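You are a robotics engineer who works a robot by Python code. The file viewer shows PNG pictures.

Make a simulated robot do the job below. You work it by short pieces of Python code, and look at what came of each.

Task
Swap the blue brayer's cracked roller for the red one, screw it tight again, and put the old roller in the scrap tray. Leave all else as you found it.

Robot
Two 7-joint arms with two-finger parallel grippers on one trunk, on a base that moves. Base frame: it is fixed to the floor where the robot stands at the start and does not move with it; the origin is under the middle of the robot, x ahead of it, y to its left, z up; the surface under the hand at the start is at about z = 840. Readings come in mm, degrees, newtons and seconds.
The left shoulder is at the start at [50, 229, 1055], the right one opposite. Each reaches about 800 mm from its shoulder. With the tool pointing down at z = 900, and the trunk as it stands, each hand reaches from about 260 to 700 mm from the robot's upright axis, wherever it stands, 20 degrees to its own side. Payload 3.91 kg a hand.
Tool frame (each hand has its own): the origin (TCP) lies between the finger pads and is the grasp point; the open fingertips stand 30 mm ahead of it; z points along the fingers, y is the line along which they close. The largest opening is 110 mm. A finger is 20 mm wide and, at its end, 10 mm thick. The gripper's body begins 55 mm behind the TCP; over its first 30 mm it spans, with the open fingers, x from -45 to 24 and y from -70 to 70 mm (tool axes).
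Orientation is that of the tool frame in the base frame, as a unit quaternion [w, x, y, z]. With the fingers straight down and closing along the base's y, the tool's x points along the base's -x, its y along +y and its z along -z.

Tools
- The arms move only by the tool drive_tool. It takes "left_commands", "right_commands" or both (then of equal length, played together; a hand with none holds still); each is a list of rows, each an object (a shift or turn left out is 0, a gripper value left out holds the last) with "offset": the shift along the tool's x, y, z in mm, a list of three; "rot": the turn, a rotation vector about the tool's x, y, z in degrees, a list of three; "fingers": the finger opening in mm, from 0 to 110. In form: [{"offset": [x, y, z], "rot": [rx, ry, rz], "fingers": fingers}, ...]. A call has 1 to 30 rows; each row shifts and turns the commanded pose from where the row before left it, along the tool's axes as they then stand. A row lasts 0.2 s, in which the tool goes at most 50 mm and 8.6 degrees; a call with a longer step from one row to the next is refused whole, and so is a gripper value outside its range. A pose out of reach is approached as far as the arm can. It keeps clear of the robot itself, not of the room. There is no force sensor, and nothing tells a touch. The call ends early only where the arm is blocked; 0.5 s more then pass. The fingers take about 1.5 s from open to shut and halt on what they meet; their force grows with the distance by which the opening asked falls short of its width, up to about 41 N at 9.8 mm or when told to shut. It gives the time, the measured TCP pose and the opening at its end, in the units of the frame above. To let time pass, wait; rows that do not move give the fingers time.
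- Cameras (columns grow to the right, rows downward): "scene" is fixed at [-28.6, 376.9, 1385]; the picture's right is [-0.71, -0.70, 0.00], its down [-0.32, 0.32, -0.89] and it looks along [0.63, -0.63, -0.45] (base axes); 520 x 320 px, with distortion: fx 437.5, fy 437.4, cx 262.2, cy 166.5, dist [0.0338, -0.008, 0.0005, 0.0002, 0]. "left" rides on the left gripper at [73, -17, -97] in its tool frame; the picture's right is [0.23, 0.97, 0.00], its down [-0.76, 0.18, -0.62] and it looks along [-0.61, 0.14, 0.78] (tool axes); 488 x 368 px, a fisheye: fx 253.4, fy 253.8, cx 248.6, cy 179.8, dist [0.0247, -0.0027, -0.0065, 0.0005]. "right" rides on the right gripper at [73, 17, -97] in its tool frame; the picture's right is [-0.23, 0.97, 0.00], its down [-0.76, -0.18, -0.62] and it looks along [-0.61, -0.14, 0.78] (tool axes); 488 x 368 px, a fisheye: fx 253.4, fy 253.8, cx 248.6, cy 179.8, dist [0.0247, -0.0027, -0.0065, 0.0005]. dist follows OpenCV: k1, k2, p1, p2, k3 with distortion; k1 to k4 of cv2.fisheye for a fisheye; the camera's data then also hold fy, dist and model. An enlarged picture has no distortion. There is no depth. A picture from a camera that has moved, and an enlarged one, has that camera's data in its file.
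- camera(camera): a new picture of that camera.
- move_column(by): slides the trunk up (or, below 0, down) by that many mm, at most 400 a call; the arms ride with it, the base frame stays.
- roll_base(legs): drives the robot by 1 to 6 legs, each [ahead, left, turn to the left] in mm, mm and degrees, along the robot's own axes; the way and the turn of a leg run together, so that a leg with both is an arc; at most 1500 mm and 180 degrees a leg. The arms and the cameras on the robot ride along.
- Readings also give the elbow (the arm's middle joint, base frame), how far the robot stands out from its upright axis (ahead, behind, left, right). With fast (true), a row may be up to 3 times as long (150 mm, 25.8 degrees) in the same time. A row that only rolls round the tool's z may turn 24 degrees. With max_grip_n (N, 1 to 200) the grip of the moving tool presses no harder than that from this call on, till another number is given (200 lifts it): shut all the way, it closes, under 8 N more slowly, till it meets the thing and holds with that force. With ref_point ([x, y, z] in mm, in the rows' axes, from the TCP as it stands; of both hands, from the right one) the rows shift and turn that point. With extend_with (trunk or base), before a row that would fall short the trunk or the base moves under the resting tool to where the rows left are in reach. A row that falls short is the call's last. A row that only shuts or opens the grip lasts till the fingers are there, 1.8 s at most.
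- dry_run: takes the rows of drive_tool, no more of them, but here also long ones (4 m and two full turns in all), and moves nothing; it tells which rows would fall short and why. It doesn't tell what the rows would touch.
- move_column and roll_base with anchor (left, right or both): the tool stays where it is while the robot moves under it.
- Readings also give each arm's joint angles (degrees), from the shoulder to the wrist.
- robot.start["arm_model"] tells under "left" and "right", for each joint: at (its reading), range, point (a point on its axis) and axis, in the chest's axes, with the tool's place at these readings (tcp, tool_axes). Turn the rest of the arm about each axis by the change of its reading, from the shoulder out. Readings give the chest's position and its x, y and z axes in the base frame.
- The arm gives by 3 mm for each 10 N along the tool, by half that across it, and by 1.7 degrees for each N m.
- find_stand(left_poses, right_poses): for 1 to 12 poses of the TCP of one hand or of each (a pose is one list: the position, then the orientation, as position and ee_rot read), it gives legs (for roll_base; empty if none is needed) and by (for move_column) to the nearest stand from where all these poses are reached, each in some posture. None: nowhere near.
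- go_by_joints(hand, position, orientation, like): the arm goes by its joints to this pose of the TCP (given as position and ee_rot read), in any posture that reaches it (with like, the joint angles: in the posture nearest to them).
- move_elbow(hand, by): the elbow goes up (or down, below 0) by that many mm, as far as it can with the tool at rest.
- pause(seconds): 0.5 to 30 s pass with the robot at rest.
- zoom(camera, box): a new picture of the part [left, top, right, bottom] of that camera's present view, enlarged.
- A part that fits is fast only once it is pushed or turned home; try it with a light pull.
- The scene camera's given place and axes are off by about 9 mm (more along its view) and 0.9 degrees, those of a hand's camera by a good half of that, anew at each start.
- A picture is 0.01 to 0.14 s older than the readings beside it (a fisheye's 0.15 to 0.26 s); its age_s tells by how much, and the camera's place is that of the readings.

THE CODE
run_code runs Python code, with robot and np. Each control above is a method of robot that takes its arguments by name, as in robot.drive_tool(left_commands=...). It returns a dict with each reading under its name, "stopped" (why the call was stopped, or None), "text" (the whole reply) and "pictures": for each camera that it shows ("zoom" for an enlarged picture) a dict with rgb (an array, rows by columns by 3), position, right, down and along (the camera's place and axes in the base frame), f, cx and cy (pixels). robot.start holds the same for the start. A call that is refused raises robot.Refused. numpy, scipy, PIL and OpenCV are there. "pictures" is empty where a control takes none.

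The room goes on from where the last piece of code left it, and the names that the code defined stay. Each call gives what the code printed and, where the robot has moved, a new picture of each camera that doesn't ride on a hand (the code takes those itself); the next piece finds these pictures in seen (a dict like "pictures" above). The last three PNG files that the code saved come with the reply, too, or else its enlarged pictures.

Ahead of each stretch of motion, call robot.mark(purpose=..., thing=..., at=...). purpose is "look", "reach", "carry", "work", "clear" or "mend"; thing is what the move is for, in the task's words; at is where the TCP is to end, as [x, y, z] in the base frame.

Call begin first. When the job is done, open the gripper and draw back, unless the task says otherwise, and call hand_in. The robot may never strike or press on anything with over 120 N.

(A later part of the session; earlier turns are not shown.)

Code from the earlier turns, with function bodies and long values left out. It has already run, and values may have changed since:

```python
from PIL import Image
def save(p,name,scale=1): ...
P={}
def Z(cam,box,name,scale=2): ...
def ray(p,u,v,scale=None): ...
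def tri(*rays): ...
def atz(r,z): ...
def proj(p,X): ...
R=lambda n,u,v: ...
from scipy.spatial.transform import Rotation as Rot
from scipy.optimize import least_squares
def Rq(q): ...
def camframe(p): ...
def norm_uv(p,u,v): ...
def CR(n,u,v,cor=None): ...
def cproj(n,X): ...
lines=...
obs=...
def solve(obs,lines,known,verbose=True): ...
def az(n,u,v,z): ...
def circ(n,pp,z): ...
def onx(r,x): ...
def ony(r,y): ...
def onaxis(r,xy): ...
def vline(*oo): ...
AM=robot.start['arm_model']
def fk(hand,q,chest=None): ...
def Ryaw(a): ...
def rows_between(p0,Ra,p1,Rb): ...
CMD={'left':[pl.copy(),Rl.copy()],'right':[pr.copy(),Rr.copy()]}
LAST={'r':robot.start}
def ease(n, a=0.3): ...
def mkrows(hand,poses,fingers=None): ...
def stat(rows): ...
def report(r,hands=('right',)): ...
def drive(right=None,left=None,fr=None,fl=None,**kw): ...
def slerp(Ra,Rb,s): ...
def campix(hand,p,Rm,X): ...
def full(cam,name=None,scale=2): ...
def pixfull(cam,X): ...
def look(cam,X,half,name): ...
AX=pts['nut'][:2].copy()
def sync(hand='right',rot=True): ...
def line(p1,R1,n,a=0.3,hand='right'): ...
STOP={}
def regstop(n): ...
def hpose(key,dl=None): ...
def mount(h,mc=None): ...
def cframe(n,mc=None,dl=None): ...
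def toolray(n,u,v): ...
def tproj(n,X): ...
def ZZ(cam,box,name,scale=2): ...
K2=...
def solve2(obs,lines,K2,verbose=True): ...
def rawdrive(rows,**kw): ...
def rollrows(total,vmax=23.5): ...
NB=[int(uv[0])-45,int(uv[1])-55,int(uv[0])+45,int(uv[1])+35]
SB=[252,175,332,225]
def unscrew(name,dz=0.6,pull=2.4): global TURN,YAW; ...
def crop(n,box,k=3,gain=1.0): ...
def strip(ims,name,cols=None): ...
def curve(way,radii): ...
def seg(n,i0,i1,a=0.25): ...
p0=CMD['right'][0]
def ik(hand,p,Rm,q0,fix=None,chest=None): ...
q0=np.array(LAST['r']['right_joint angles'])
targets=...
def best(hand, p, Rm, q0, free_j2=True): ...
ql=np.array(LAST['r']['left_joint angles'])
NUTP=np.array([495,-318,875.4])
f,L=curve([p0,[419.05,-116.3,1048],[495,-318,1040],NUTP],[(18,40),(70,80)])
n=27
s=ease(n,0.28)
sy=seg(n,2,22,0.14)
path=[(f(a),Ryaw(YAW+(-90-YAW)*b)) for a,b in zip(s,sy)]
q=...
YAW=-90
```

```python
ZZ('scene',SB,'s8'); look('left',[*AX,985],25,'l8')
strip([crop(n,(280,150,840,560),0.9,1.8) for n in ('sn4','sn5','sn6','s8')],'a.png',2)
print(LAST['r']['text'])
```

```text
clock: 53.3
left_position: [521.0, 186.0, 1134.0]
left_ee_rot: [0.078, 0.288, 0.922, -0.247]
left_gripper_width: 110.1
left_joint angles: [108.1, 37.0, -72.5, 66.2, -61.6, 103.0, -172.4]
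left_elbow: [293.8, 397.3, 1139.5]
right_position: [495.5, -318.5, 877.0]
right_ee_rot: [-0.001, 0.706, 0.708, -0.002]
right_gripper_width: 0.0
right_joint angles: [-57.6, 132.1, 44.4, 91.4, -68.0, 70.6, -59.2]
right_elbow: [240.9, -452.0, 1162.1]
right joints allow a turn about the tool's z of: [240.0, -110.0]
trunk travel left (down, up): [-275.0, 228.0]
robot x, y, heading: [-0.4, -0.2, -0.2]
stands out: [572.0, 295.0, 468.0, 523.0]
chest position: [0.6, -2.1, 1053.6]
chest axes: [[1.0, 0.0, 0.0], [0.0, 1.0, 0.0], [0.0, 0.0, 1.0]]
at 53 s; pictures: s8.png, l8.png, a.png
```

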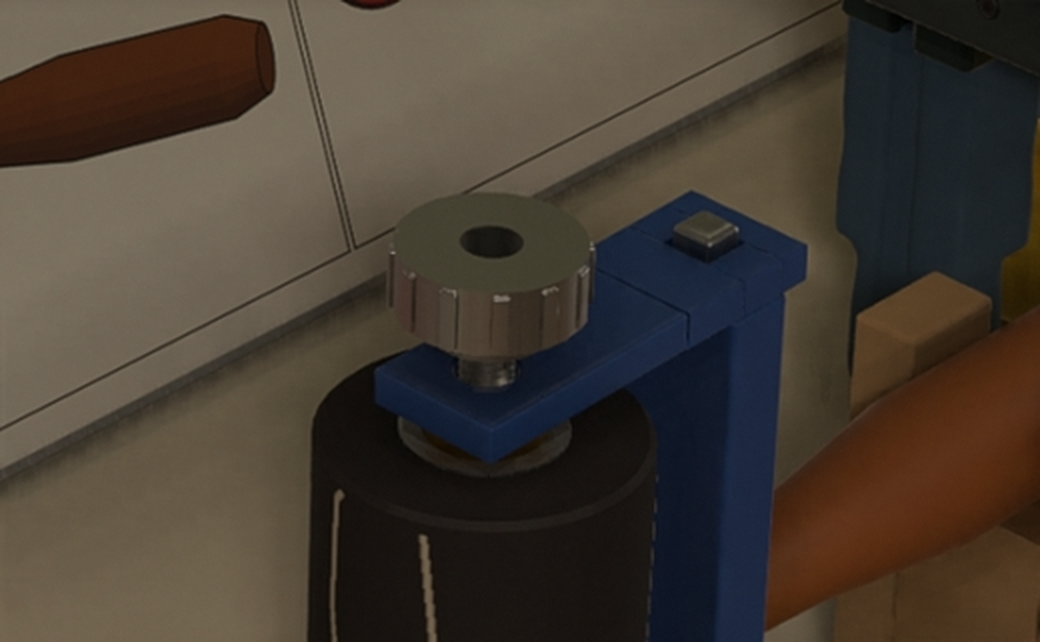

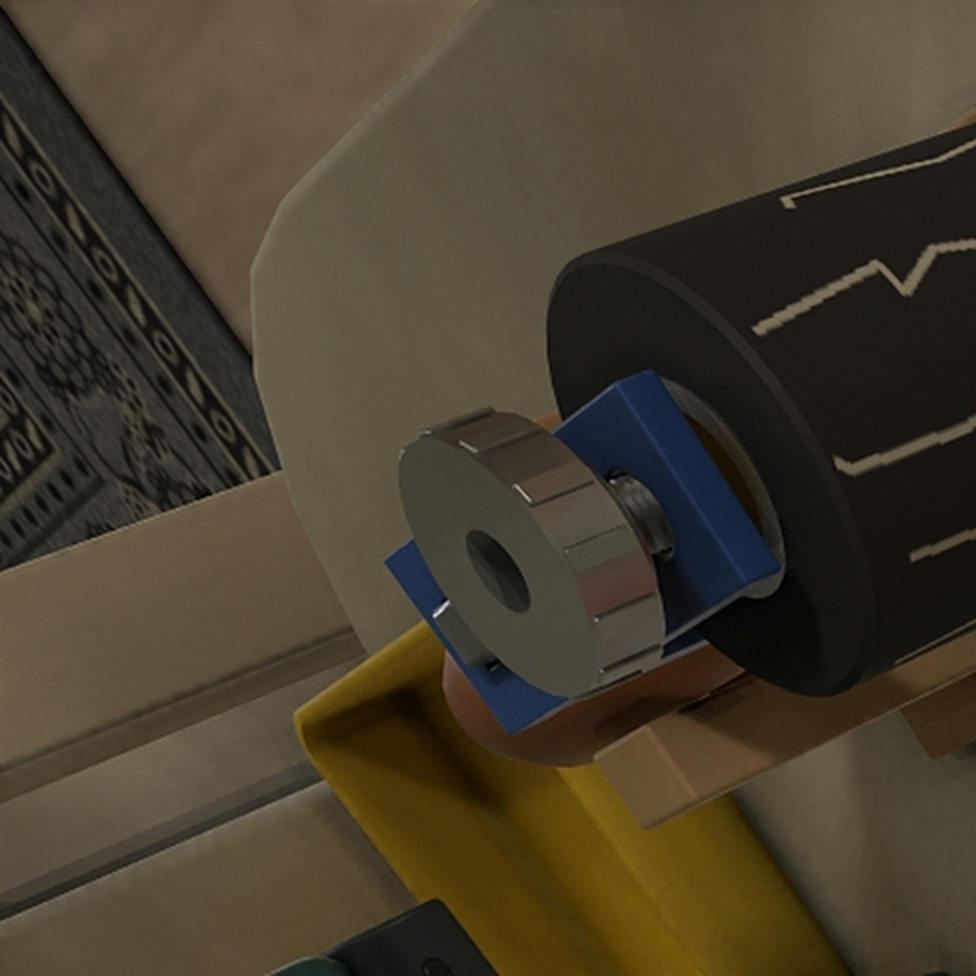

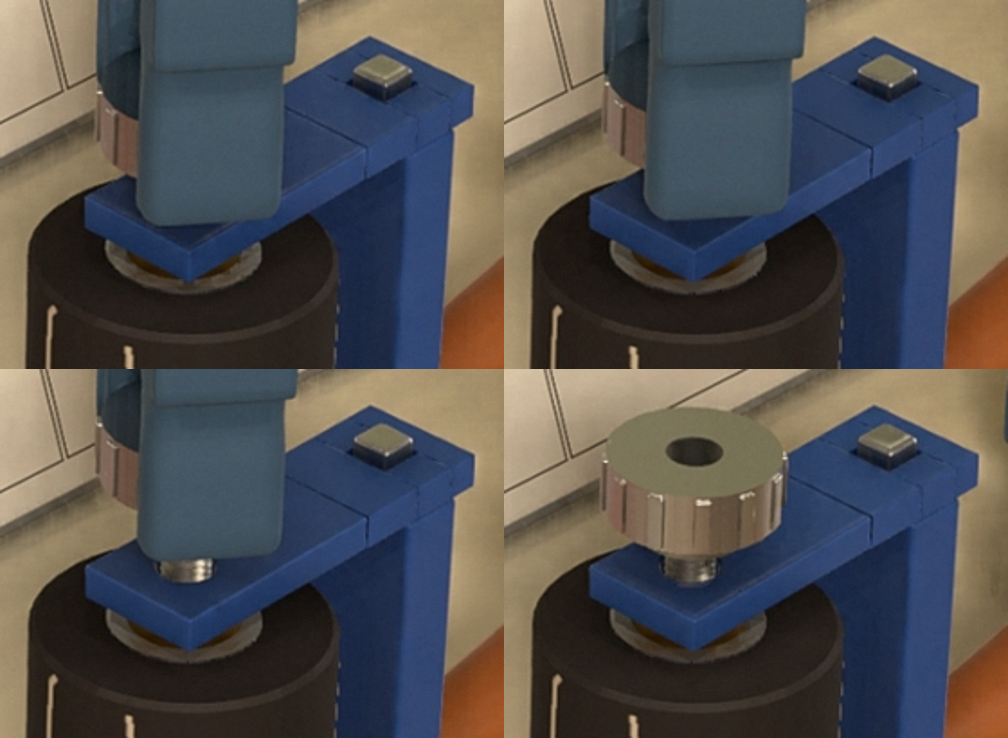

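```python
X=tri(CR('s8',492,241),CR('l8',498,571)); print('nut now',X)
AXC=np.array([419.05,-116.4])
p0=CMD['right'][0]
tgt=np.array([*AXC,1008.3])
f,L=curve([p0,[495,-318,1045],[*AXC,1048],tgt],[(80,70),(45,25)])
n=19; s=ease(n,0.3); sy=seg(n,5,16,0.3)
path=[(f(a),Ryaw(-90-45*b)) for a,b in zip(s,sy)]
for p,_ in path: print(p.round(),end=' ')
print(stat(mkrows('right',path)))
robot.mark(purpose='mend',thing='thumb nut (slipped back onto the axle)',at=list(map(float,tgt)))
r=drive(right=path,fr=[None,None]+list(np.linspace(8,40,5))+[None]*(n-7)); YAW=-135
ZZ('right',NB,'n9'); ZZ('scene',SB,'s9')
print(hpose(STOP['n9'])[0])
```

```text
nut now (array([ 419.49, -116.82,  991.26]), [0.1, 0.1])
[ 495. -318.  878.] [ 495. -318.  886.] [ 495. -318.  898.] [ 495. -318.  916.] [ 495. -318.  939.] [ 495. -318.  967.] [ 494. -315.  995.] [ 490. -304. 1022.] [ 482. -284. 1039.] [ 472. -257. 1046.] [ 462. -230. 1046.] [ 452. -203. 1047.] [ 442. -176. 1047.] [ 432. -150. 1047.] [ 424. -129. 1043.] [ 420. -118. 1031.] [ 419. -116. 1018.] [ 419. -116. 1011.] [ 419. -116. 1008.] (19, np.float64(28.9), np.float64(5.8))
t 57.5 stopped None chest [0.6, -2.1, 1054.1]
right [ 419.  -115.6 1007.8] err [-0.05  0.8  -0.5 ] rot err [0.42 0.18 0.03] w 39.8
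   q [-58.3, 146.5, 76.8, 102.9, -63.3, 89.1, 21.0] elbow [282.1, -384.7, 1191.7]
[ 419.05 -115.24 1007.94]
at 57 s; pictures: scene, n9.png, s9.png
```

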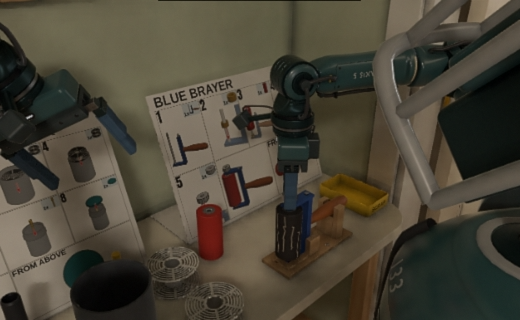

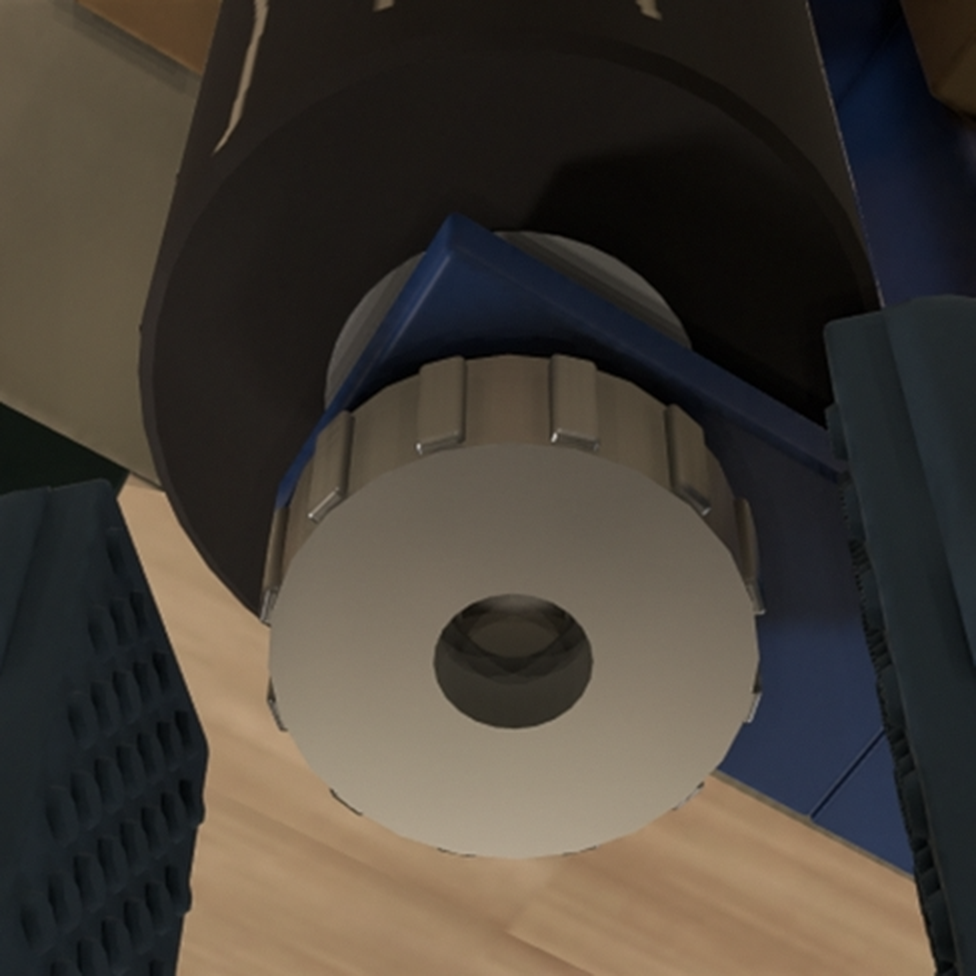

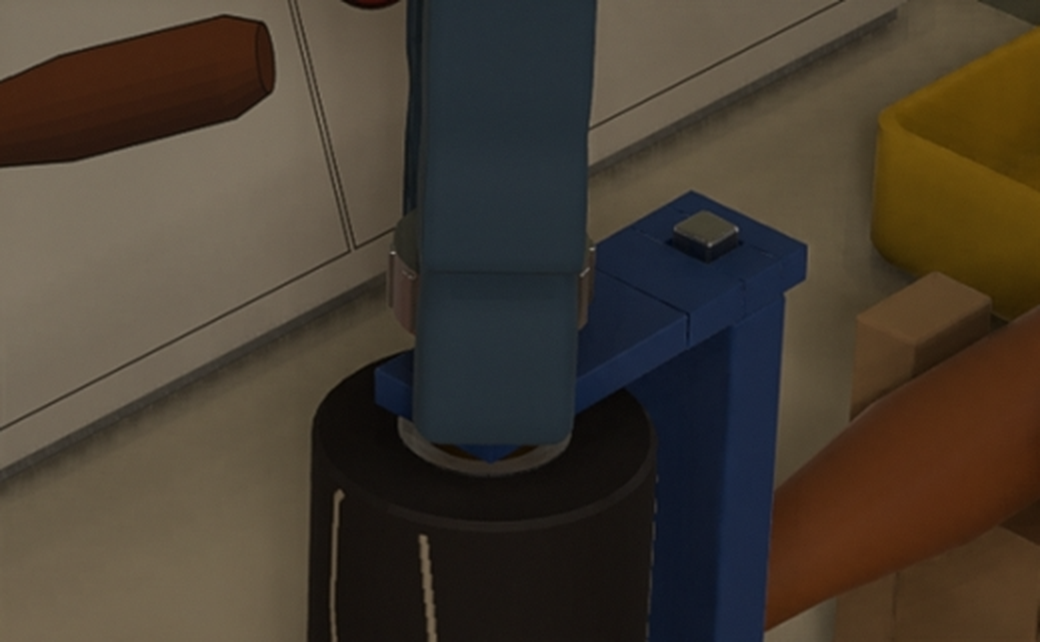

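```python
e=atz(toolray('n9',513,661),16.9); print('nut in tool',e)
r=rawdrive([{'offset':[float(e[0]),float(e[1]),0]},{'fingers':0}]+[{'rot':[0,0,-a]} for a in (7,15,15,8)]+[{'offset':[0,0,-d]} for d in (1.5,3,3,1.5)]); YAW=-90
ZZ('right',NB,'n10'); ZZ('scene',SB,'s10'); look('left',[*AX,990],25,'l10')
```

```text
nut in tool [ 0.44  0.77 16.9 ]
t 60.1 stopped None chest [0.6, -2.1, 1053.8]
right [ 420.3 -116.8 1017.4] err [ 0.4  -0.17  0.1 ] rot err [ 0.16  0.16 -0.  ] w 24.1
   q [-57.2, 146.8, 76.9, 101.7, -62.1, 90.1, -24.7] elbow [279.7, -381.7, 1197.1]
at 60 s; pictures: scene, n10.png, s10.png, l10.png
```

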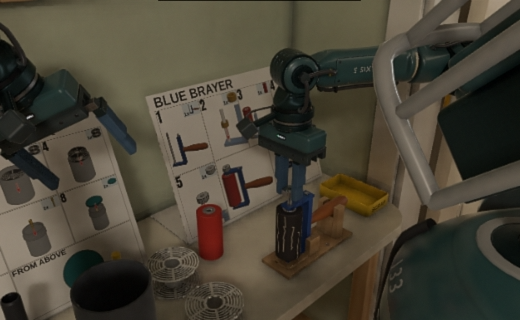

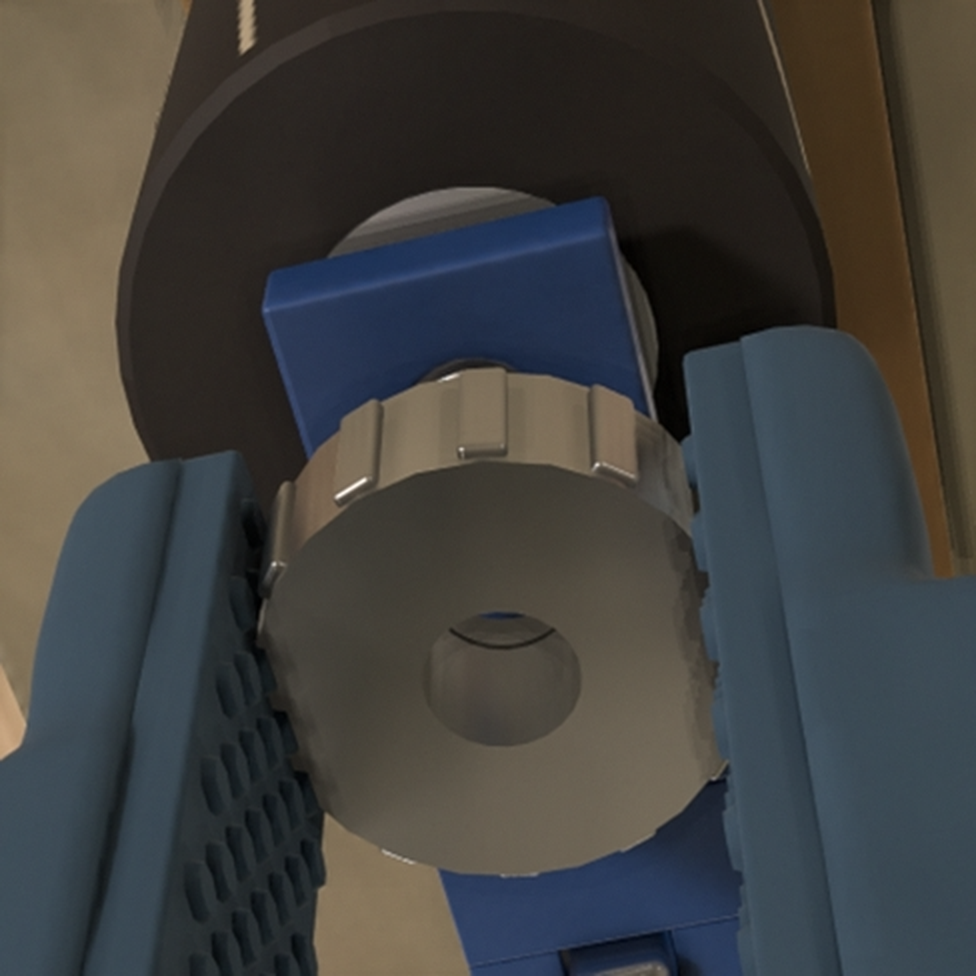

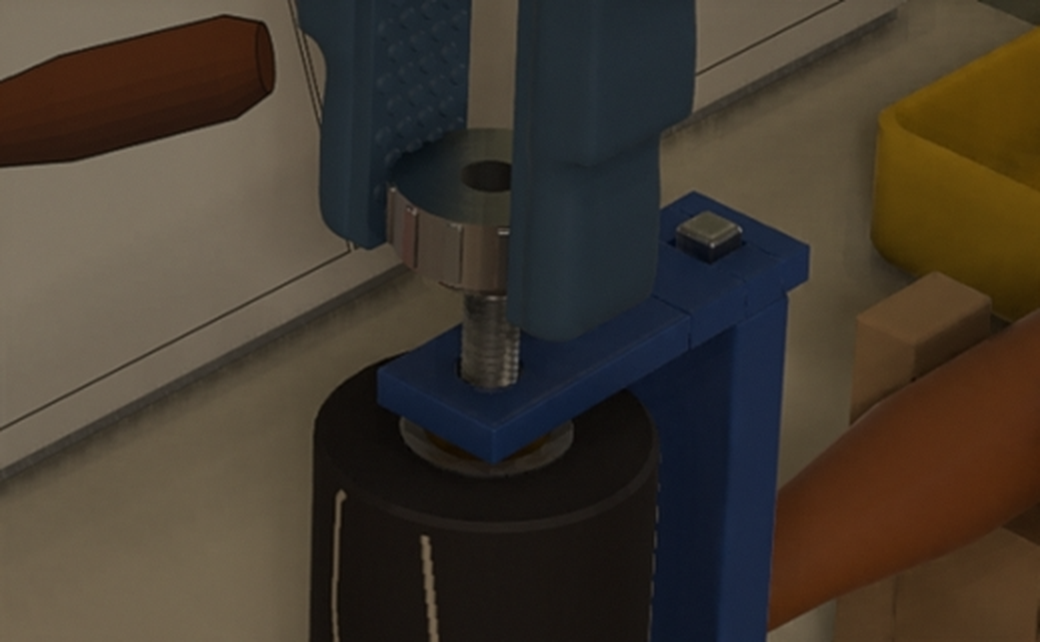

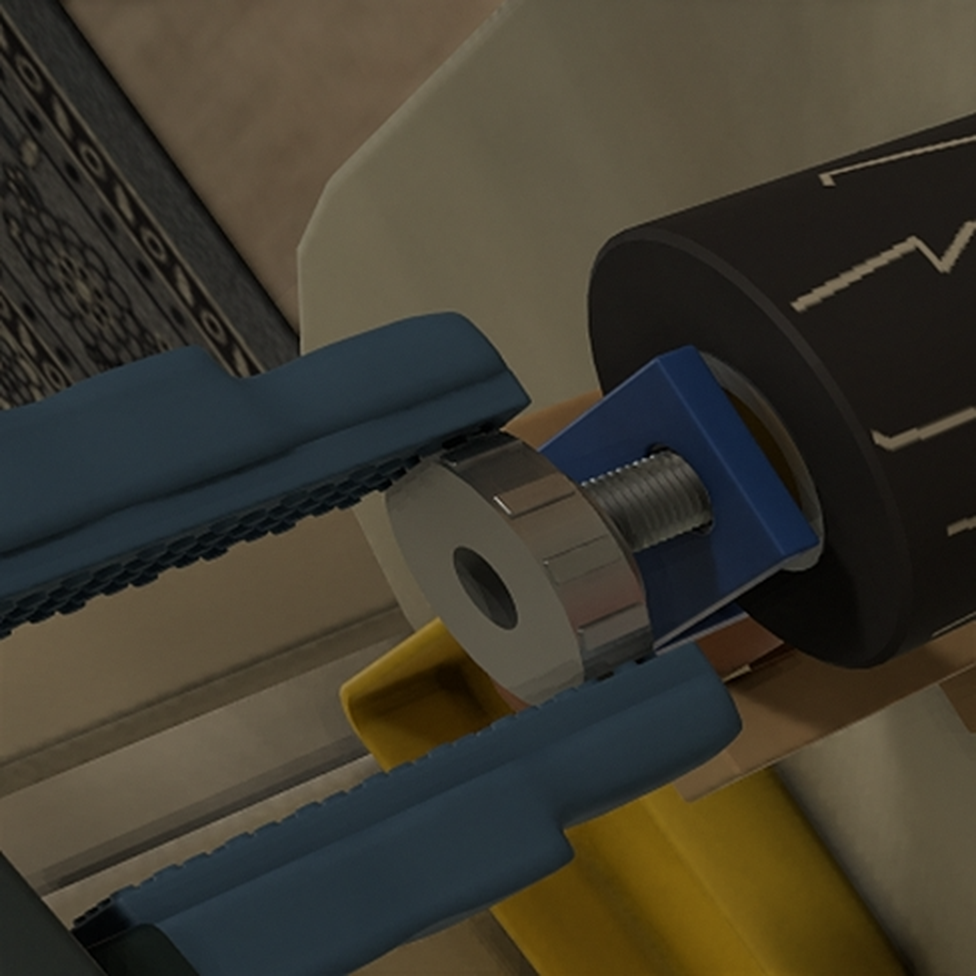

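```python
r=rawdrive([{'offset':[0,0,-d]} for d in (1.5,2.5,3,3,2)])
ZZ('right',NB,'n11'); ZZ('scene',SB,'s11')
```

```text
t 61.5 stopped None chest [0.4, 0.4, 1054.1]
right [ 419.6 -117.5 1031. ] err [-0.3  -0.87  1.7 ] rot err [ 0.24  0.24 -0.  ] w 24.1
   q [-57.7, 146.8, 79.7, 100.3, -62.1, 93.0, -24.6] elbow [278.5, -379.5, 1194.6]
at 61 s; pictures: scene, n11.png, s11.png
```

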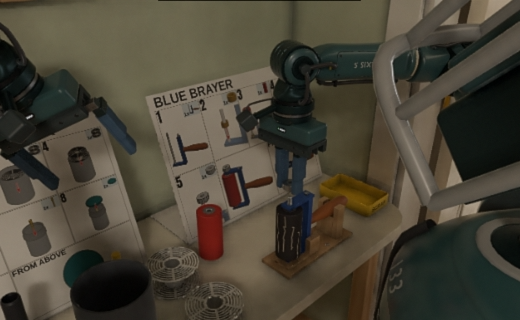

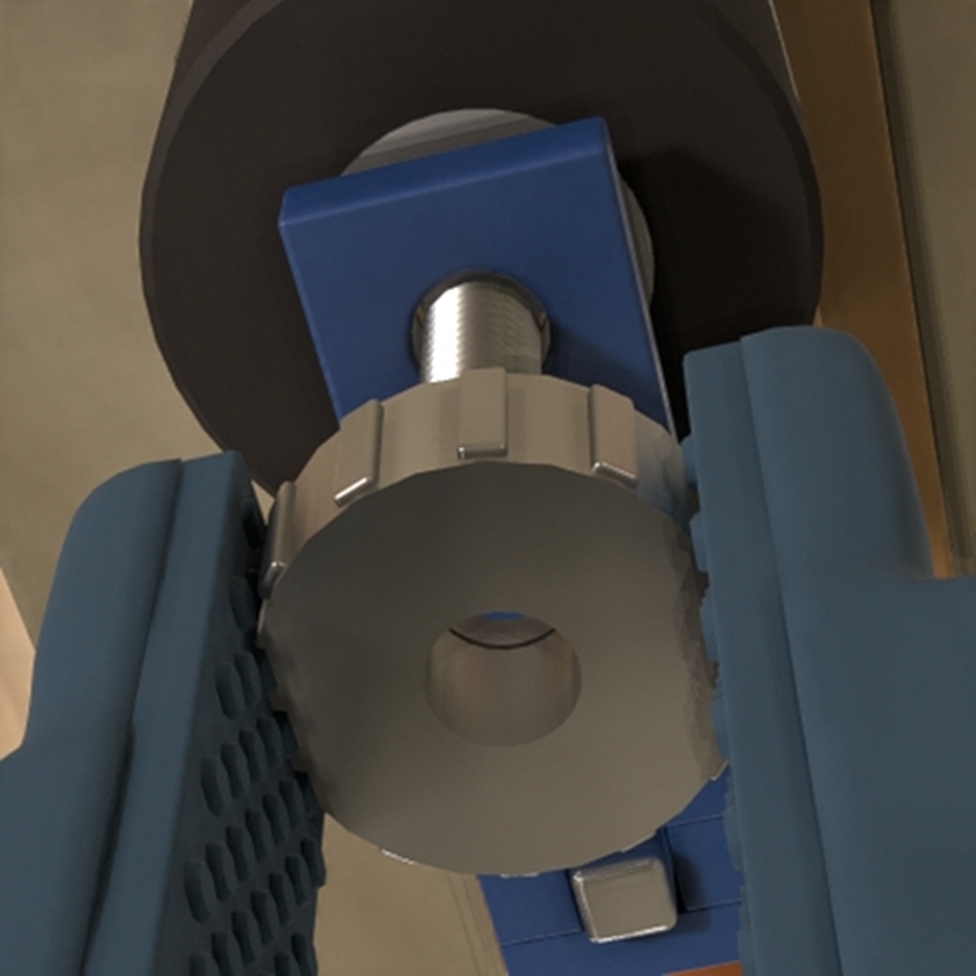

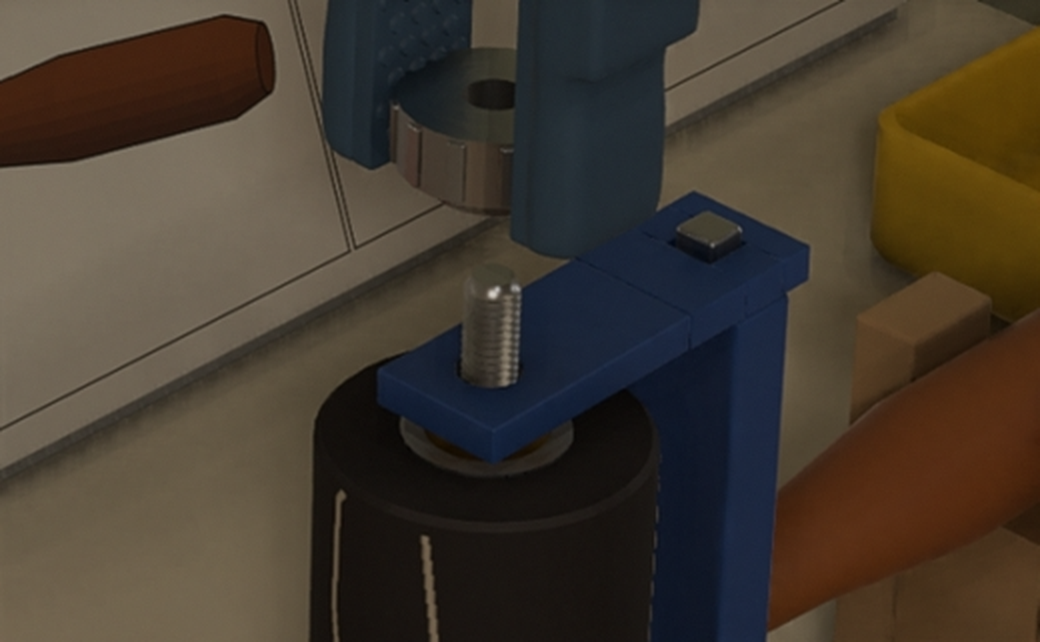

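```python
X=tri(CR('n11',503,678),CR('s11',497,94)); p,Rm=hpose(STOP['n11']); print(X,p,Rm.T@(X[0]-p))
print('axle tip',onaxis(CR('s11',491,274),(419.3,-116.9)))
NUTP=np.array([495,-318,872.4])
p0=CMD['right'][0]
f,L=curve([p0,[495,-318,1031],NUTP],[(90,85)])
n=17; s=ease(n,0.35)
path=[(f(a),Ryaw(-90)) for a in s]
print(stat(mkrows('right',path)))
robot.mark(purpose='carry',thing='thumb nut (set aside on the table)',at=list(map(float,NUTP)))
r=drive(right=path)
ZZ('right',NB,'n12'); print(hpose(STOP['n12'])[0])
```

```text
(array([ 420.01, -117.55, 1013.49]), [0.1, 0.1]) [ 420.12 -117.   1030.75] [-0.64 -0.02 17.26]
axle tip [ 419.46 -116.76  985.93]
(17, np.float64(30.8), np.float64(0.0))
t 65.3 stopped None chest [0.4, 0.4, 1054.5]
right [ 495.1 -318.7  870.8] err [ 0.1 -0.7 -1.6] rot err [-0.08 -0.08  0.16] w 24.1
   q [-58.2, 131.8, 44.8, 91.7, -68.8, 70.2, -58.5] elbow [239.7, -451.4, 1158.6]
[ 495.46 -318.33  871.4 ]
at 65 s; pictures: scene, n12.png
```

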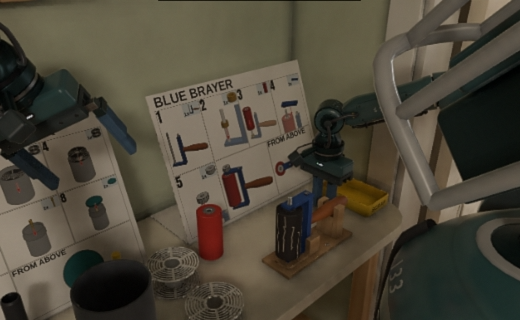

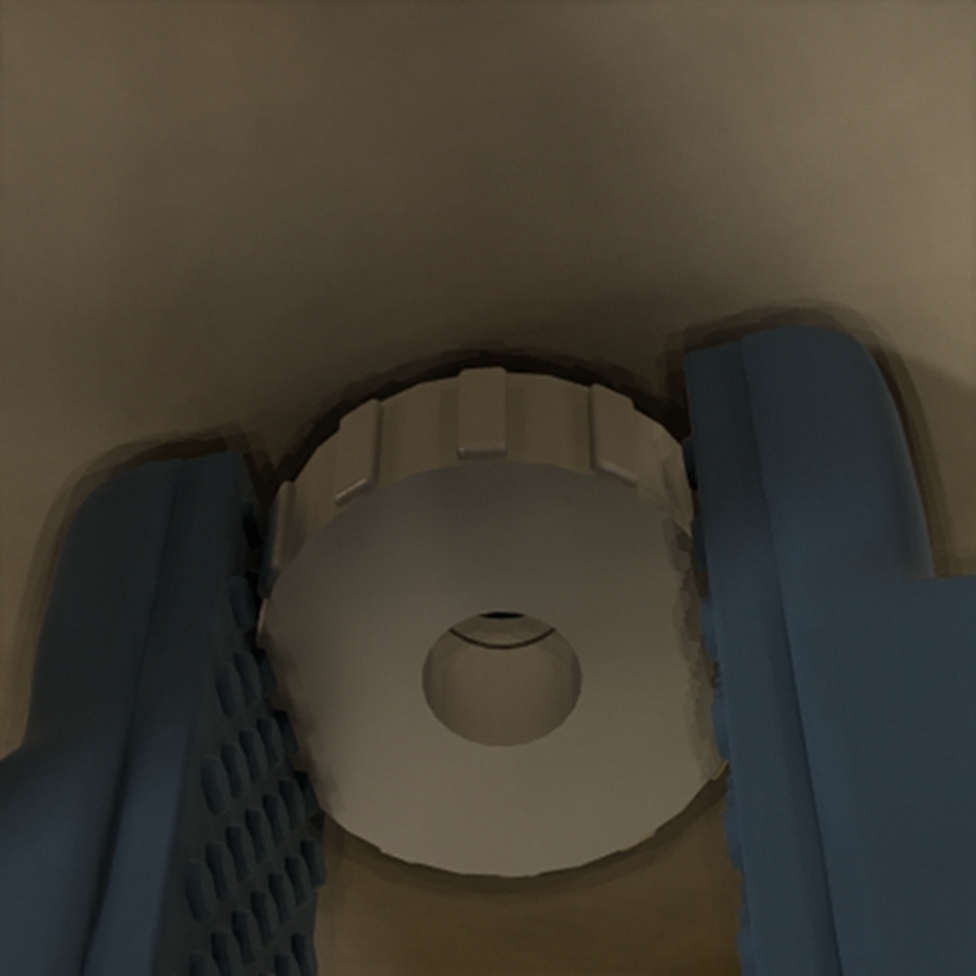

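```python
robot.mark(purpose='clear',thing='thumb nut',at=[495,-318,930])
r=rawdrive([{'fingers':38}])
ZZ('right',NB,'n13'); NUTCMD=[CMD['right'][0].copy(),CMD['right'][1].copy()]
p0=CMD['right'][0]
tgt=np.array([419.3,-139.4,1026])
f,L=curve([p0,[495,-318,1040],[419.3,-139.4,1042],tgt],[(85,70),(40,14)])
n=20; s=ease(n,0.3); sy=seg(n,4,19,0.25)
path=[(f(a),Ryaw(-90+90*b)) for a,b in zip(s,sy)]
print(stat(mkrows('right',path)))
robot.mark(purpose='reach',thing='top plate of the blue brayer',at=[419.3,-139.4,993.5])
r=drive(right=path,fr=[None]*7+list(np.linspace(44,80,8))+[None]*(n-15)); YAW=0
look('right',[419,-139,972],85,'p1'); ZZ('scene',SB,'sp1')
print(hpose(STOP['p1'])[0])
```

```text
t 65.8 stopped None chest [0.4, 0.4, 1054.5]
right [ 495.2 -318.6  870.8] err [ 0.2 -0.6 -1.6] rot err [-0.08 -0.08  0.16] w 37.9
   q [-58.3, 131.8, 44.8, 91.7, -68.8, 70.2, -58.5] elbow [242.6, -448.6, 1154.2]
(20, np.float64(24.3), np.float64(8.0))
t 70.1 stopped None chest [-0.3, -0.2, 1054.5]
right [ 417.9 -138.9 1026.5] err [-1.4  0.5  0.5] rot err [-0.23  0.    0.  ] w 80.4
   q [-49.1, 145.1, 67.9, 102.7, -57.5, 86.8, -119.7] elbow [255.4, -389.7, 1223.5]
[ 418.63 -138.45 1026.12]
at 70 s; pictures: scene, n13.png, p1.png, sp1.png
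```

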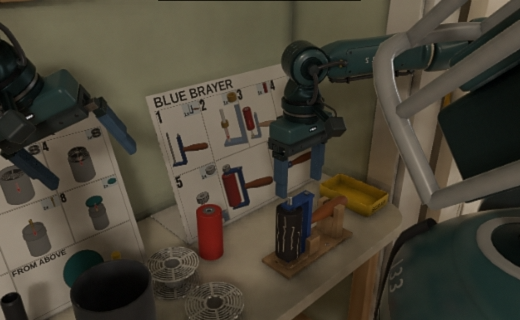

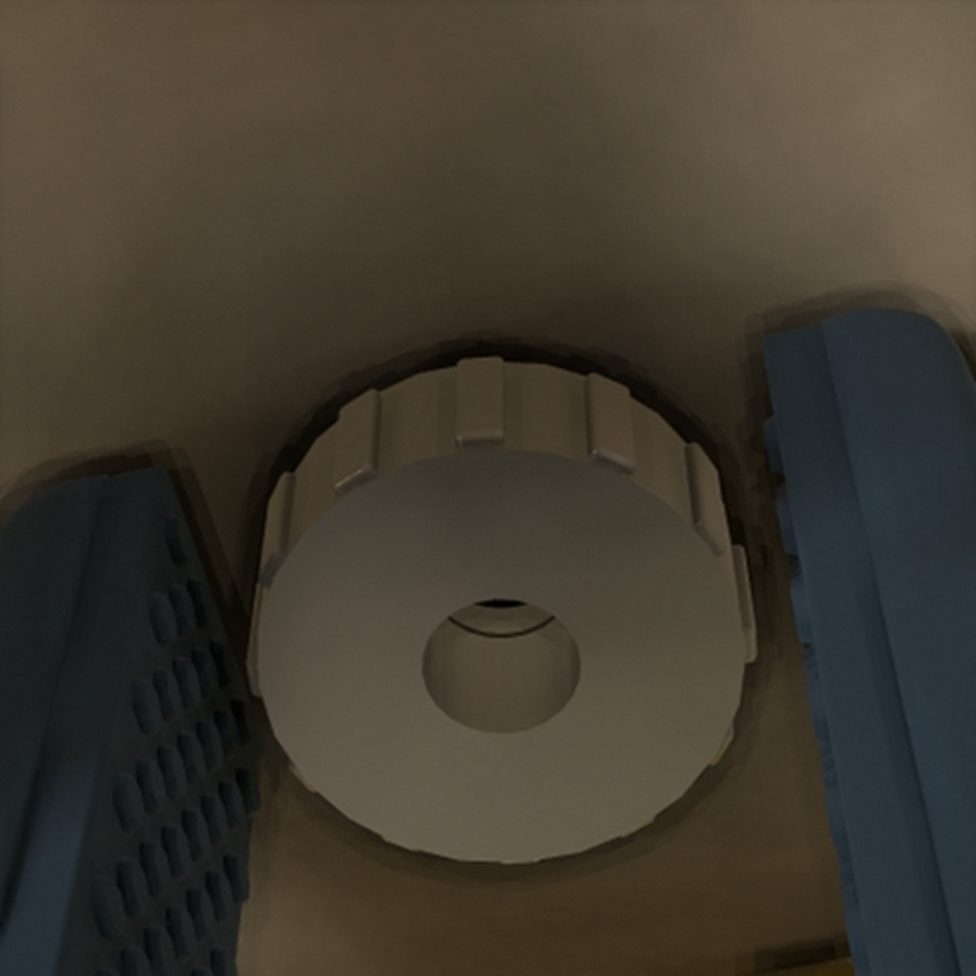

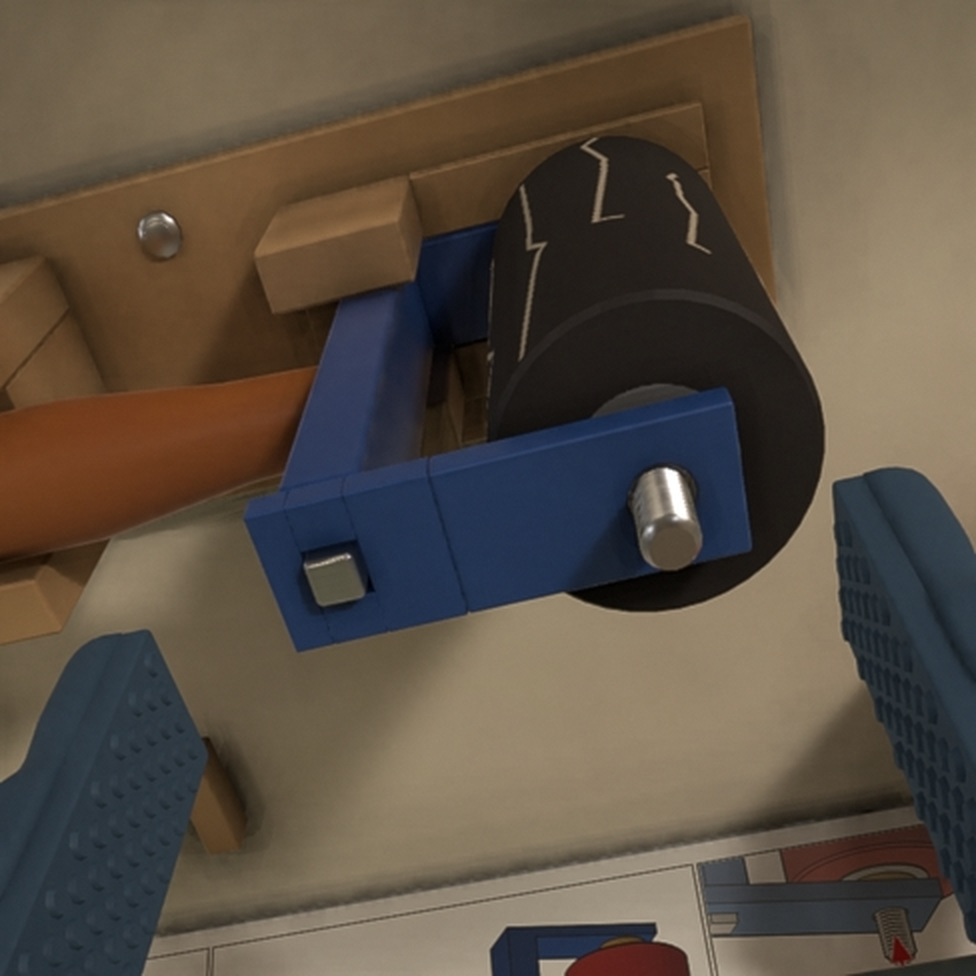

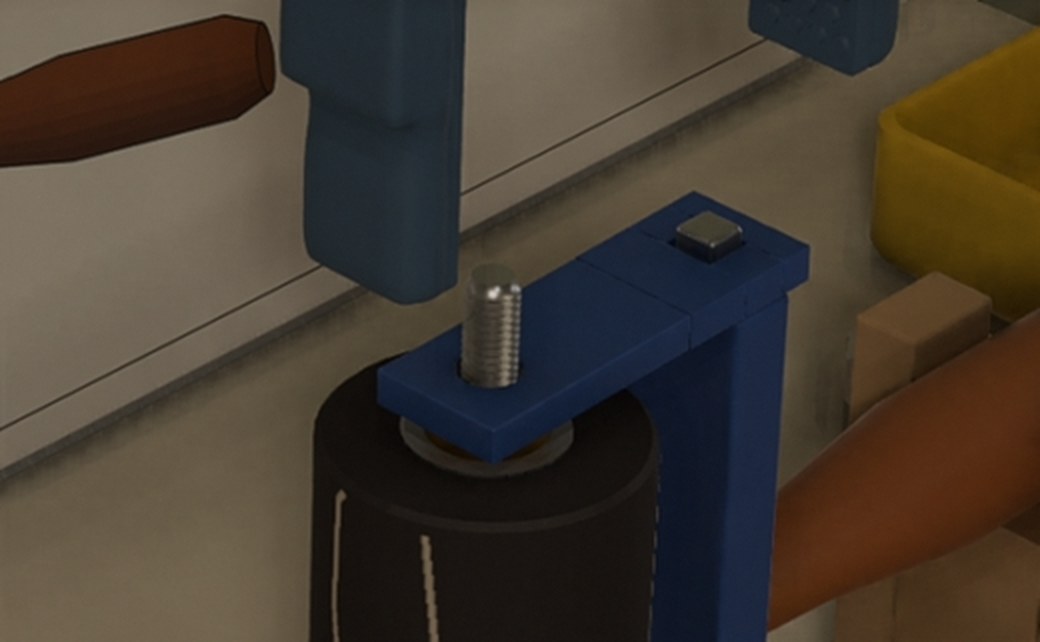

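```python
look('left',[419,-135,985],32,'lp1')
p,Rm=hpose(STOP['p1'])
ob={'c1':[('p1',246,519),('sp1',809,245)],'c2':[('p1',298,652),('sp1',694,191)],'c3':[('p1',734,402),('sp1',495,429)],'c4':[('p1',752,549),('sp1',378,368)],'peg':[('p1',335,579),('sp1',709,230)],'tip':[('p1',669,547),('sp1',491,274)]}
for k,v in ob.items():
    X=tri(*[CR(*o) for o in v]); print(k,X,Rm.T@(X[0]-p))
print('finger',cproj('sp1',p+Rm@np.array([9.7,41.0,30])),cproj('sp1',p+Rm@np.array([9.7,-41.0,30])),tproj('p1',[9.7,41.0,30]),tproj('p1',[9.7,-41.0,30]))
print('finger L',cproj('lp1',p+Rm@np.array([9.7,41.0,30])),cproj('lp1',p+Rm@np.array([-9.7,41.0,30])),cproj('lp1',p+Rm@np.array([9.7,-41.0,30])),cproj('lp1',p+Rm@np.array([-9.7,-41.0,30])))
print('rest r7',[atz(CR('r7',u,v),854) for u,v in [(541,40),(671,22),(680,122),(563,139)]])
```

```text
c1 (array([ 407.35, -170.48,  973.55]), [0.2, 0.2]) [ 11.19 -31.87  52.68]
c2 (array([ 428.5 , -170.34,  973.74]), [0.1, 0.1]) [ -9.95 -31.73  52.46]
c3 (array([ 407.31, -104.86,  971.77]), [0.0, 0.0]) [11.26 33.75 54.27]
c4 (array([ 428.6 , -104.73,  971.9 ]), [0.3, 0.3]) [-10.04  33.89  54.11]
peg (array([ 417.82, -161.12,  975.43]), [0.0, 0.0]) [  0.73 -22.51  50.77]
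tip (array([ 418.37, -116.17,  986.32]), [0.5, 0.5]) [ 0.21 22.4  39.73]
finger [454.03 289.54] [848.77  78.94] [832.45 480.85] [148.98 627.81]
finger L [552.82 434.89] [651.57 578.38] [353.43 592.86] [445.22 712.19]
rest r7 [array([ 522.41, -249.53,  854.  ]), array([ 553.76, -249.43,  854.  ]), array([ 553.25, -274.89,  854.  ]), array([ 523.03, -274.69,  854.  ])]
at 70 s; pictures: lp1.png
```

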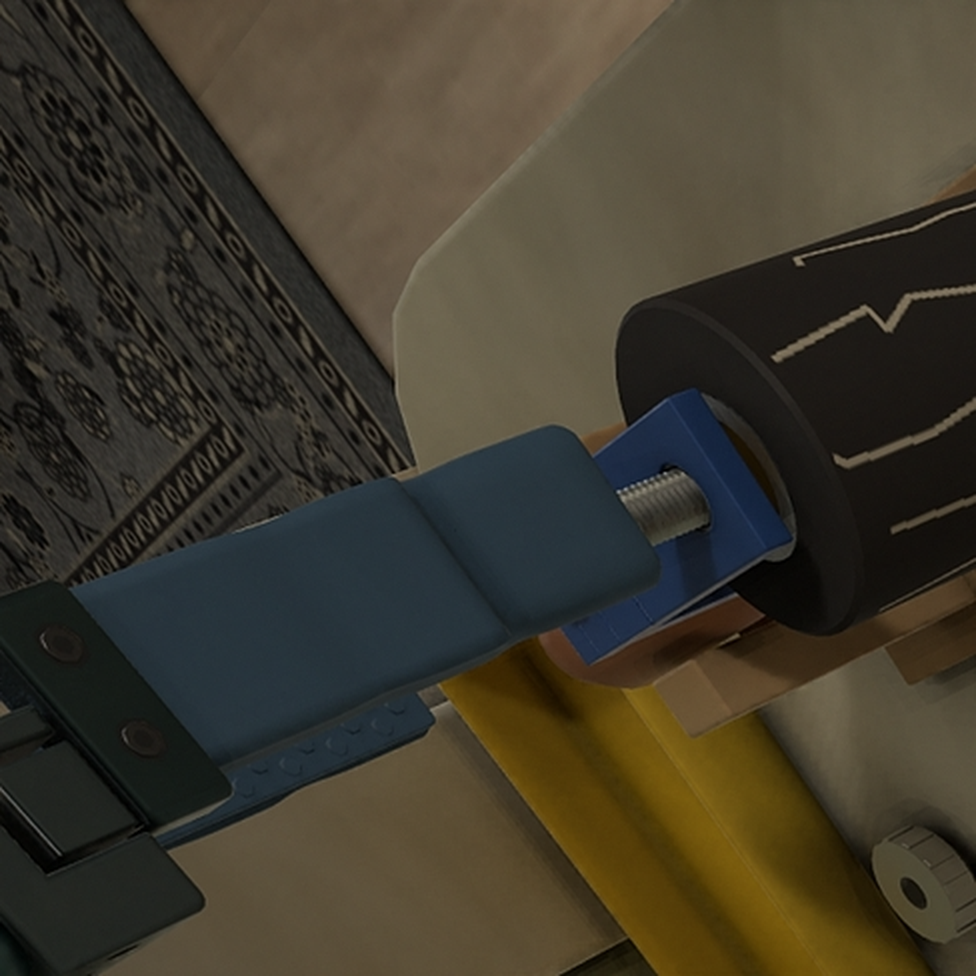

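```python
obsB=dict(obs)
obsB.update({'Bc1':[('p1',246,519),('sp1',809,245)],'Bc2':[('p1',298,652),('sp1',694,191),('lp1',589,666)],'Bc3':[('p1',734,402),('sp1',495,429),('lp1',672,397),('n11',607,146),('n10',611,226)],
 'Bc4':[('p1',752,549),('sp1',378,368),('lp1',763,553)],'Bpeg':[('p1',335,579),('sp1',709,230),('n11',625,900)],'Btip':[('p1',669,547),('sp1',491,274)]})
obsB['Bc3']=[('p1',734,402),('sp1',495,429),('lp1',672,397),('n11',279,226)]
obsB['Bc4']+=[('n11',607,146)]
obsB['screw']=obs['screw']+[('p1',159,235)]; obsB['base1']=obs['base1']+[('p1',750,16)]
K3=K2+[('sp1',(457,286),STOP['p1'],(10,40.2,30)),('sp1',(852,76),STOP['p1'],(10,-40.2,30)),('p1',(833,481),STOP['p1'],(10,40.2,30)),('p1',(149,629),STOP['p1'],(10,-40.2,30)),('lp1',(434,724),STOP['p1'],(-10,-40.2,30)),
      ('s11',(373,170),STOP['n11'],(10,12.05,30)),('n11',(685,353),STOP['n11'],(10,12.05,30)),('n11',(239,450),STOP['n11'],(10,-12.05,30))]
ptsB=solve2(obsB,lines,K3)
p,Rm=hpose(STOP['p1'])
for k in ('Bc1','Bc2','Bc3','Bc4','Bpeg','Btip'): print(k,Rm.T@(ptsB[k]-p))
```

```text
left [-2.39 -1.    1.8   0.08  0.06 -0.18] +- [0.27 0.23 0.29 0.08 0.08 0.06]
right [ 2.91  0.49 -6.84 -0.08  0.59  0.24] +- [0.25 0.25 0.31 0.08 0.09 0.06]
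scene [-6.96  2.91  5.76 -0.11 -0.98 -0.46] +- [1.85 2.04 1.45 0.16 0.14 0.1 ]
inset [0.29 0.86]
left [ 465.37   49.68 1145.76] [ 0.32 -0.12 -0.59  0.03 -0.12 -0.04]
left [ 520.81  187.05 1135.08] [-0.27 -0.17 -0.09  0.04  0.05 -0.02]
left [ 521.19  187.43 1135.  ] [-0.1   0.12 -0.32  0.06  0.01 -0.01]
left [ 521.25  186.89 1135.24] [-0.18 -0.12  0.17 -0.02  0.01 -0.05]
right [ 388.5  -257.61 1142.64] [ 0.45 -0.36  0.64 -0.03 -0.   -0.  ]
right [ 418.65 -139.28 1027.23] [ 0.02 -0.82  1.1  -0.05 -0.02  0.01]
right [ 419.13 -117.26 1048.9 ] [0.37 0.81 0.4  0.07 0.02 0.06]
right [ 419.56 -116.65 1005.44] [-0.87 -0.07 -0.59 -0.01  0.   -0.02]
right [ 420.33 -116.29 1030.07] [ 0.21  0.71 -0.68  0.04 -0.02 -0.02]
nut [ 419.09 -116.84  986.07] +- [0.23 0.23 0.27]
peg [ 418.96 -162.88  974.3 ] +- [0.25 0.25 0.33]
red [540.76 -29.39 940.55] +- [0.44 0.33 0.59]
c1 [ 408.23 -172.65  971.79] +- [0.26 0.29 0.34]
c2 [ 429.96 -172.74  972.11] +- [0.26 0.26 0.34]
c3 [ 408.38 -105.76  970.61] +- [0.24 0.26 0.31]
screw [ 395.26 -206.84  847.94] +- [0.35 0.36 0.75]
card [ 589.27 -430.77  844.86] +- [0.87 1.09 1.32]
base1 [384.28 -81.29 845.16] +- [0.32 0.29 0.7 ]
base2 [ 384.46 -275.56  846.52] +- [0.4  0.47 0.86]
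seam1 [ 407.89 -146.58  970.81] +- [0.25 0.25 0.4 ]
seam2 [ 429.84 -146.89  971.47] +- [0.26 0.26 0.43]
Bc1 [ 408.45 -172.14  972.08] +- [0.37 0.4  0.5 ]
Bc2 [ 430.11 -172.22  971.92] +- [0.3  0.35 0.4 ]
Bc3 [ 407.91 -105.57  970.5 ] +- [0.25 0.27 0.34]
Bc4 [ 429.52 -105.45  971.09] +- [0.26 0.28 0.34]
Bpeg [ 418.96 -162.68  974.11] +- [0.29 0.34 0.41]
Btip [ 419.22 -117.01  985.38] +- [0.34 0.31 0.41]
[('c3', 's0a', 0.43), ('base1', 'r0a', 0.42), ('base1', 'l0a', 0.63), ('seam1', 'r0a', 0.84), ('seam1', 'l0b', 0.59), ('Bc3', 'lp1', 0.6), ('Bc3', 'n11', 0.39), ('known', 'lf1', 0.45), ('known', 'sf1', 0.87), ('known', 'sf2', 0.46), ('known', 'l1a', 0.42), ('known', 'l1a', 0.35), ('known', 's1a', 0.71), ('known', 's2a', 0.38), ('known', 'l2a', 0.41), ('known', 'l2a', 0.48), ('known', 'sp1', 1.0), ('known', 'sp1', 1.1), ('known', 'lp1', 0.66), ('known', 's11', 0.79)]
Bc1 [ 10.13 -32.65  55.28]
Bc2 [-11.52 -32.73  55.42]
Bc3 [10.69 33.92 56.61]
Bc4 [-10.93  34.04  56.  ]
Bpeg [ -0.37 -23.19  53.2 ]
Btip [-0.61 22.43 41.76]
at 70 s; pictures: none, as the robot has not moved
```

```python
from scipy.ndimage import map_coordinates, gaussian_filter
from PIL import ImageDraw
def projc(n,X,fr):
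    o,M=fr; c=(np.atleast_2d(X)-o)@M; p=P[n]
    return np.c_[p['f']*c[:,0]/c[:,2]+p['cx'],p['f']*c[:,1]/c[:,2]+p['cy']]   # unscaled pixels of an enlarged picture
def rays_px(n,uv,fr):
    o,M=fr; p=P[n]; d=np.c_[(uv[:,0]-p['cx'])/p['f'],(uv[:,1]-p['cy'])/p['f'],np.ones(len(uv))]@M.T
    return d/np.linalg.norm(d,axis=1)[:,None]
def snap(n,uv,nrm,w=6,sig=0.8):
    im=gaussian_filter(np.sqrt(P[n]['rgb'].astype(float)),(sig,sig,0)); t=np.arange(-w,w+.01,0.25); out=[];q=[]
    for a,b in zip(uv,nrm):
        tg=np.array([-b[1],b[0]]); g=0
        prof=np.mean([np.stack([map_coordinates(im[...,c],[a[1]+t*b[1]+k*tg[1],a[0]+t*b[0]+k*tg[0]],order=1,mode='nearest') for c in range(3)],1) for k in (-2,-1,0,1,2)],0)
        g=np.linalg.norm(np.gradient(prof,axis=0),axis=1); i=int(np.argmax(g)); m=(g>0.7*g[i])&(np.abs(t-t[i])<1.6)
        out.append(a+b*np.sum(t[m]*g[m])/np.sum(g[m])); q.append(g[i])
    return np.array(out),np.array(q)
def silh(n,a,d,rad,ts,side,fr,w=6):
    o,M=fr; d=np.array(d,float)/np.linalg.norm(d); v=o-a; v-=d*(v@d); D=np.linalg.norm(v); v/=D; u=np.cross(d,v)
    c=rad/D; off=rad*(c*v+side*np.sqrt(1-c*c)*u)
    X=np.array([a+t*d+off for t in ts]); uv=projc(n,X,fr); tg=uv[-1]-uv[0]; tg/=np.linalg.norm(tg)
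    return snap(n,uv,np.tile([-tg[1],tg[0]],(len(uv),1)),w)[0]
def show(n,ptsl,name,gain=1.5):
    s=P[n]['scale']; im=Image.fromarray(np.clip(P[n]['rgb']*gain,0,255).astype(np.uint8)); im=im.resize((im.width*s,im.height*s),Image.LANCZOS); dr=ImageDraw.Draw(im)
    for uv in ptsl:
        for u,v in uv: u=(u+.5)*s-.5; v=(v+.5)*s-.5; dr.ellipse([u-1.5,v-1.5,u+1.5,v+1.5],fill=(0,255,0))
    im.save(name)
def fitcyl(data,a0,rad,fixr=False,z0=None):
    # data: (origin, ray directions); axis through a0 (x,y free), slopes free
    def f(x):
        a=np.array([x[0],x[1],a0[2]]); d=np.array([x[2],x[3],1.]); r=[]
        for o,dd in data:
            nn=np.cross(dd,d); nn/=np.linalg.norm(nn,axis=1)[:,None]; r+=list(np.abs(nn@(a-o))-(rad if fixr else x[4]))
        return np.array(r+[(x[4]-rad)*0.01])
    s=least_squares(f,[a0[0],a0[1],0,0,rad],loss='soft_l1',f_scale=0.1)
    return s.x[:2],np.degrees(s.x[2:4]),round(s.x[4],2),round(float(np.median(np.abs(s.fun))),3)
look('scene',[419,-125,915],62,'sc1'); look('left',[419,-117,915],48,'lc1')
a0=np.array([419.2,-117.2,960.]); data=[]; 
for n,sides in (('sc1',{-1:(-95,-8),1:(-95,-8)}),('lc1',{-1:(-90,-8),1:(-90,-8)}),('p1',{-1:(-90,-8),1:(-90,-8)})):
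    fr=cframe(n); ll=[]
    for sd,(t0,t1) in sides.items():
        uv=silh(n,a0,[0,0,1],24,np.linspace(t0,t1,25),sd,fr,w=7); ll.append(uv); data.append((fr[0],rays_px(n,uv,fr)))
    show(n,ll,'o_'+n+'.png')
print(fitcyl(data,a0,24)); print(fitcyl(data[:4],a0,24)); print(fitcyl(data[2:],a0,24))
```

```text
(array([ 418.84, -116.45]), array([-0.12, -0.15]), np.float64(23.92), 0.305)
(array([ 418.65, -115.94]), array([-0.04, -0.18]), np.float64(23.89), 0.23)
(array([ 418.49, -116.5 ]), array([ 0.09, -0.  ]), np.float64(23.79), 0.182)
at 70 s; pictures: o_sc1.png, o_lc1.png, o_p1.png
```

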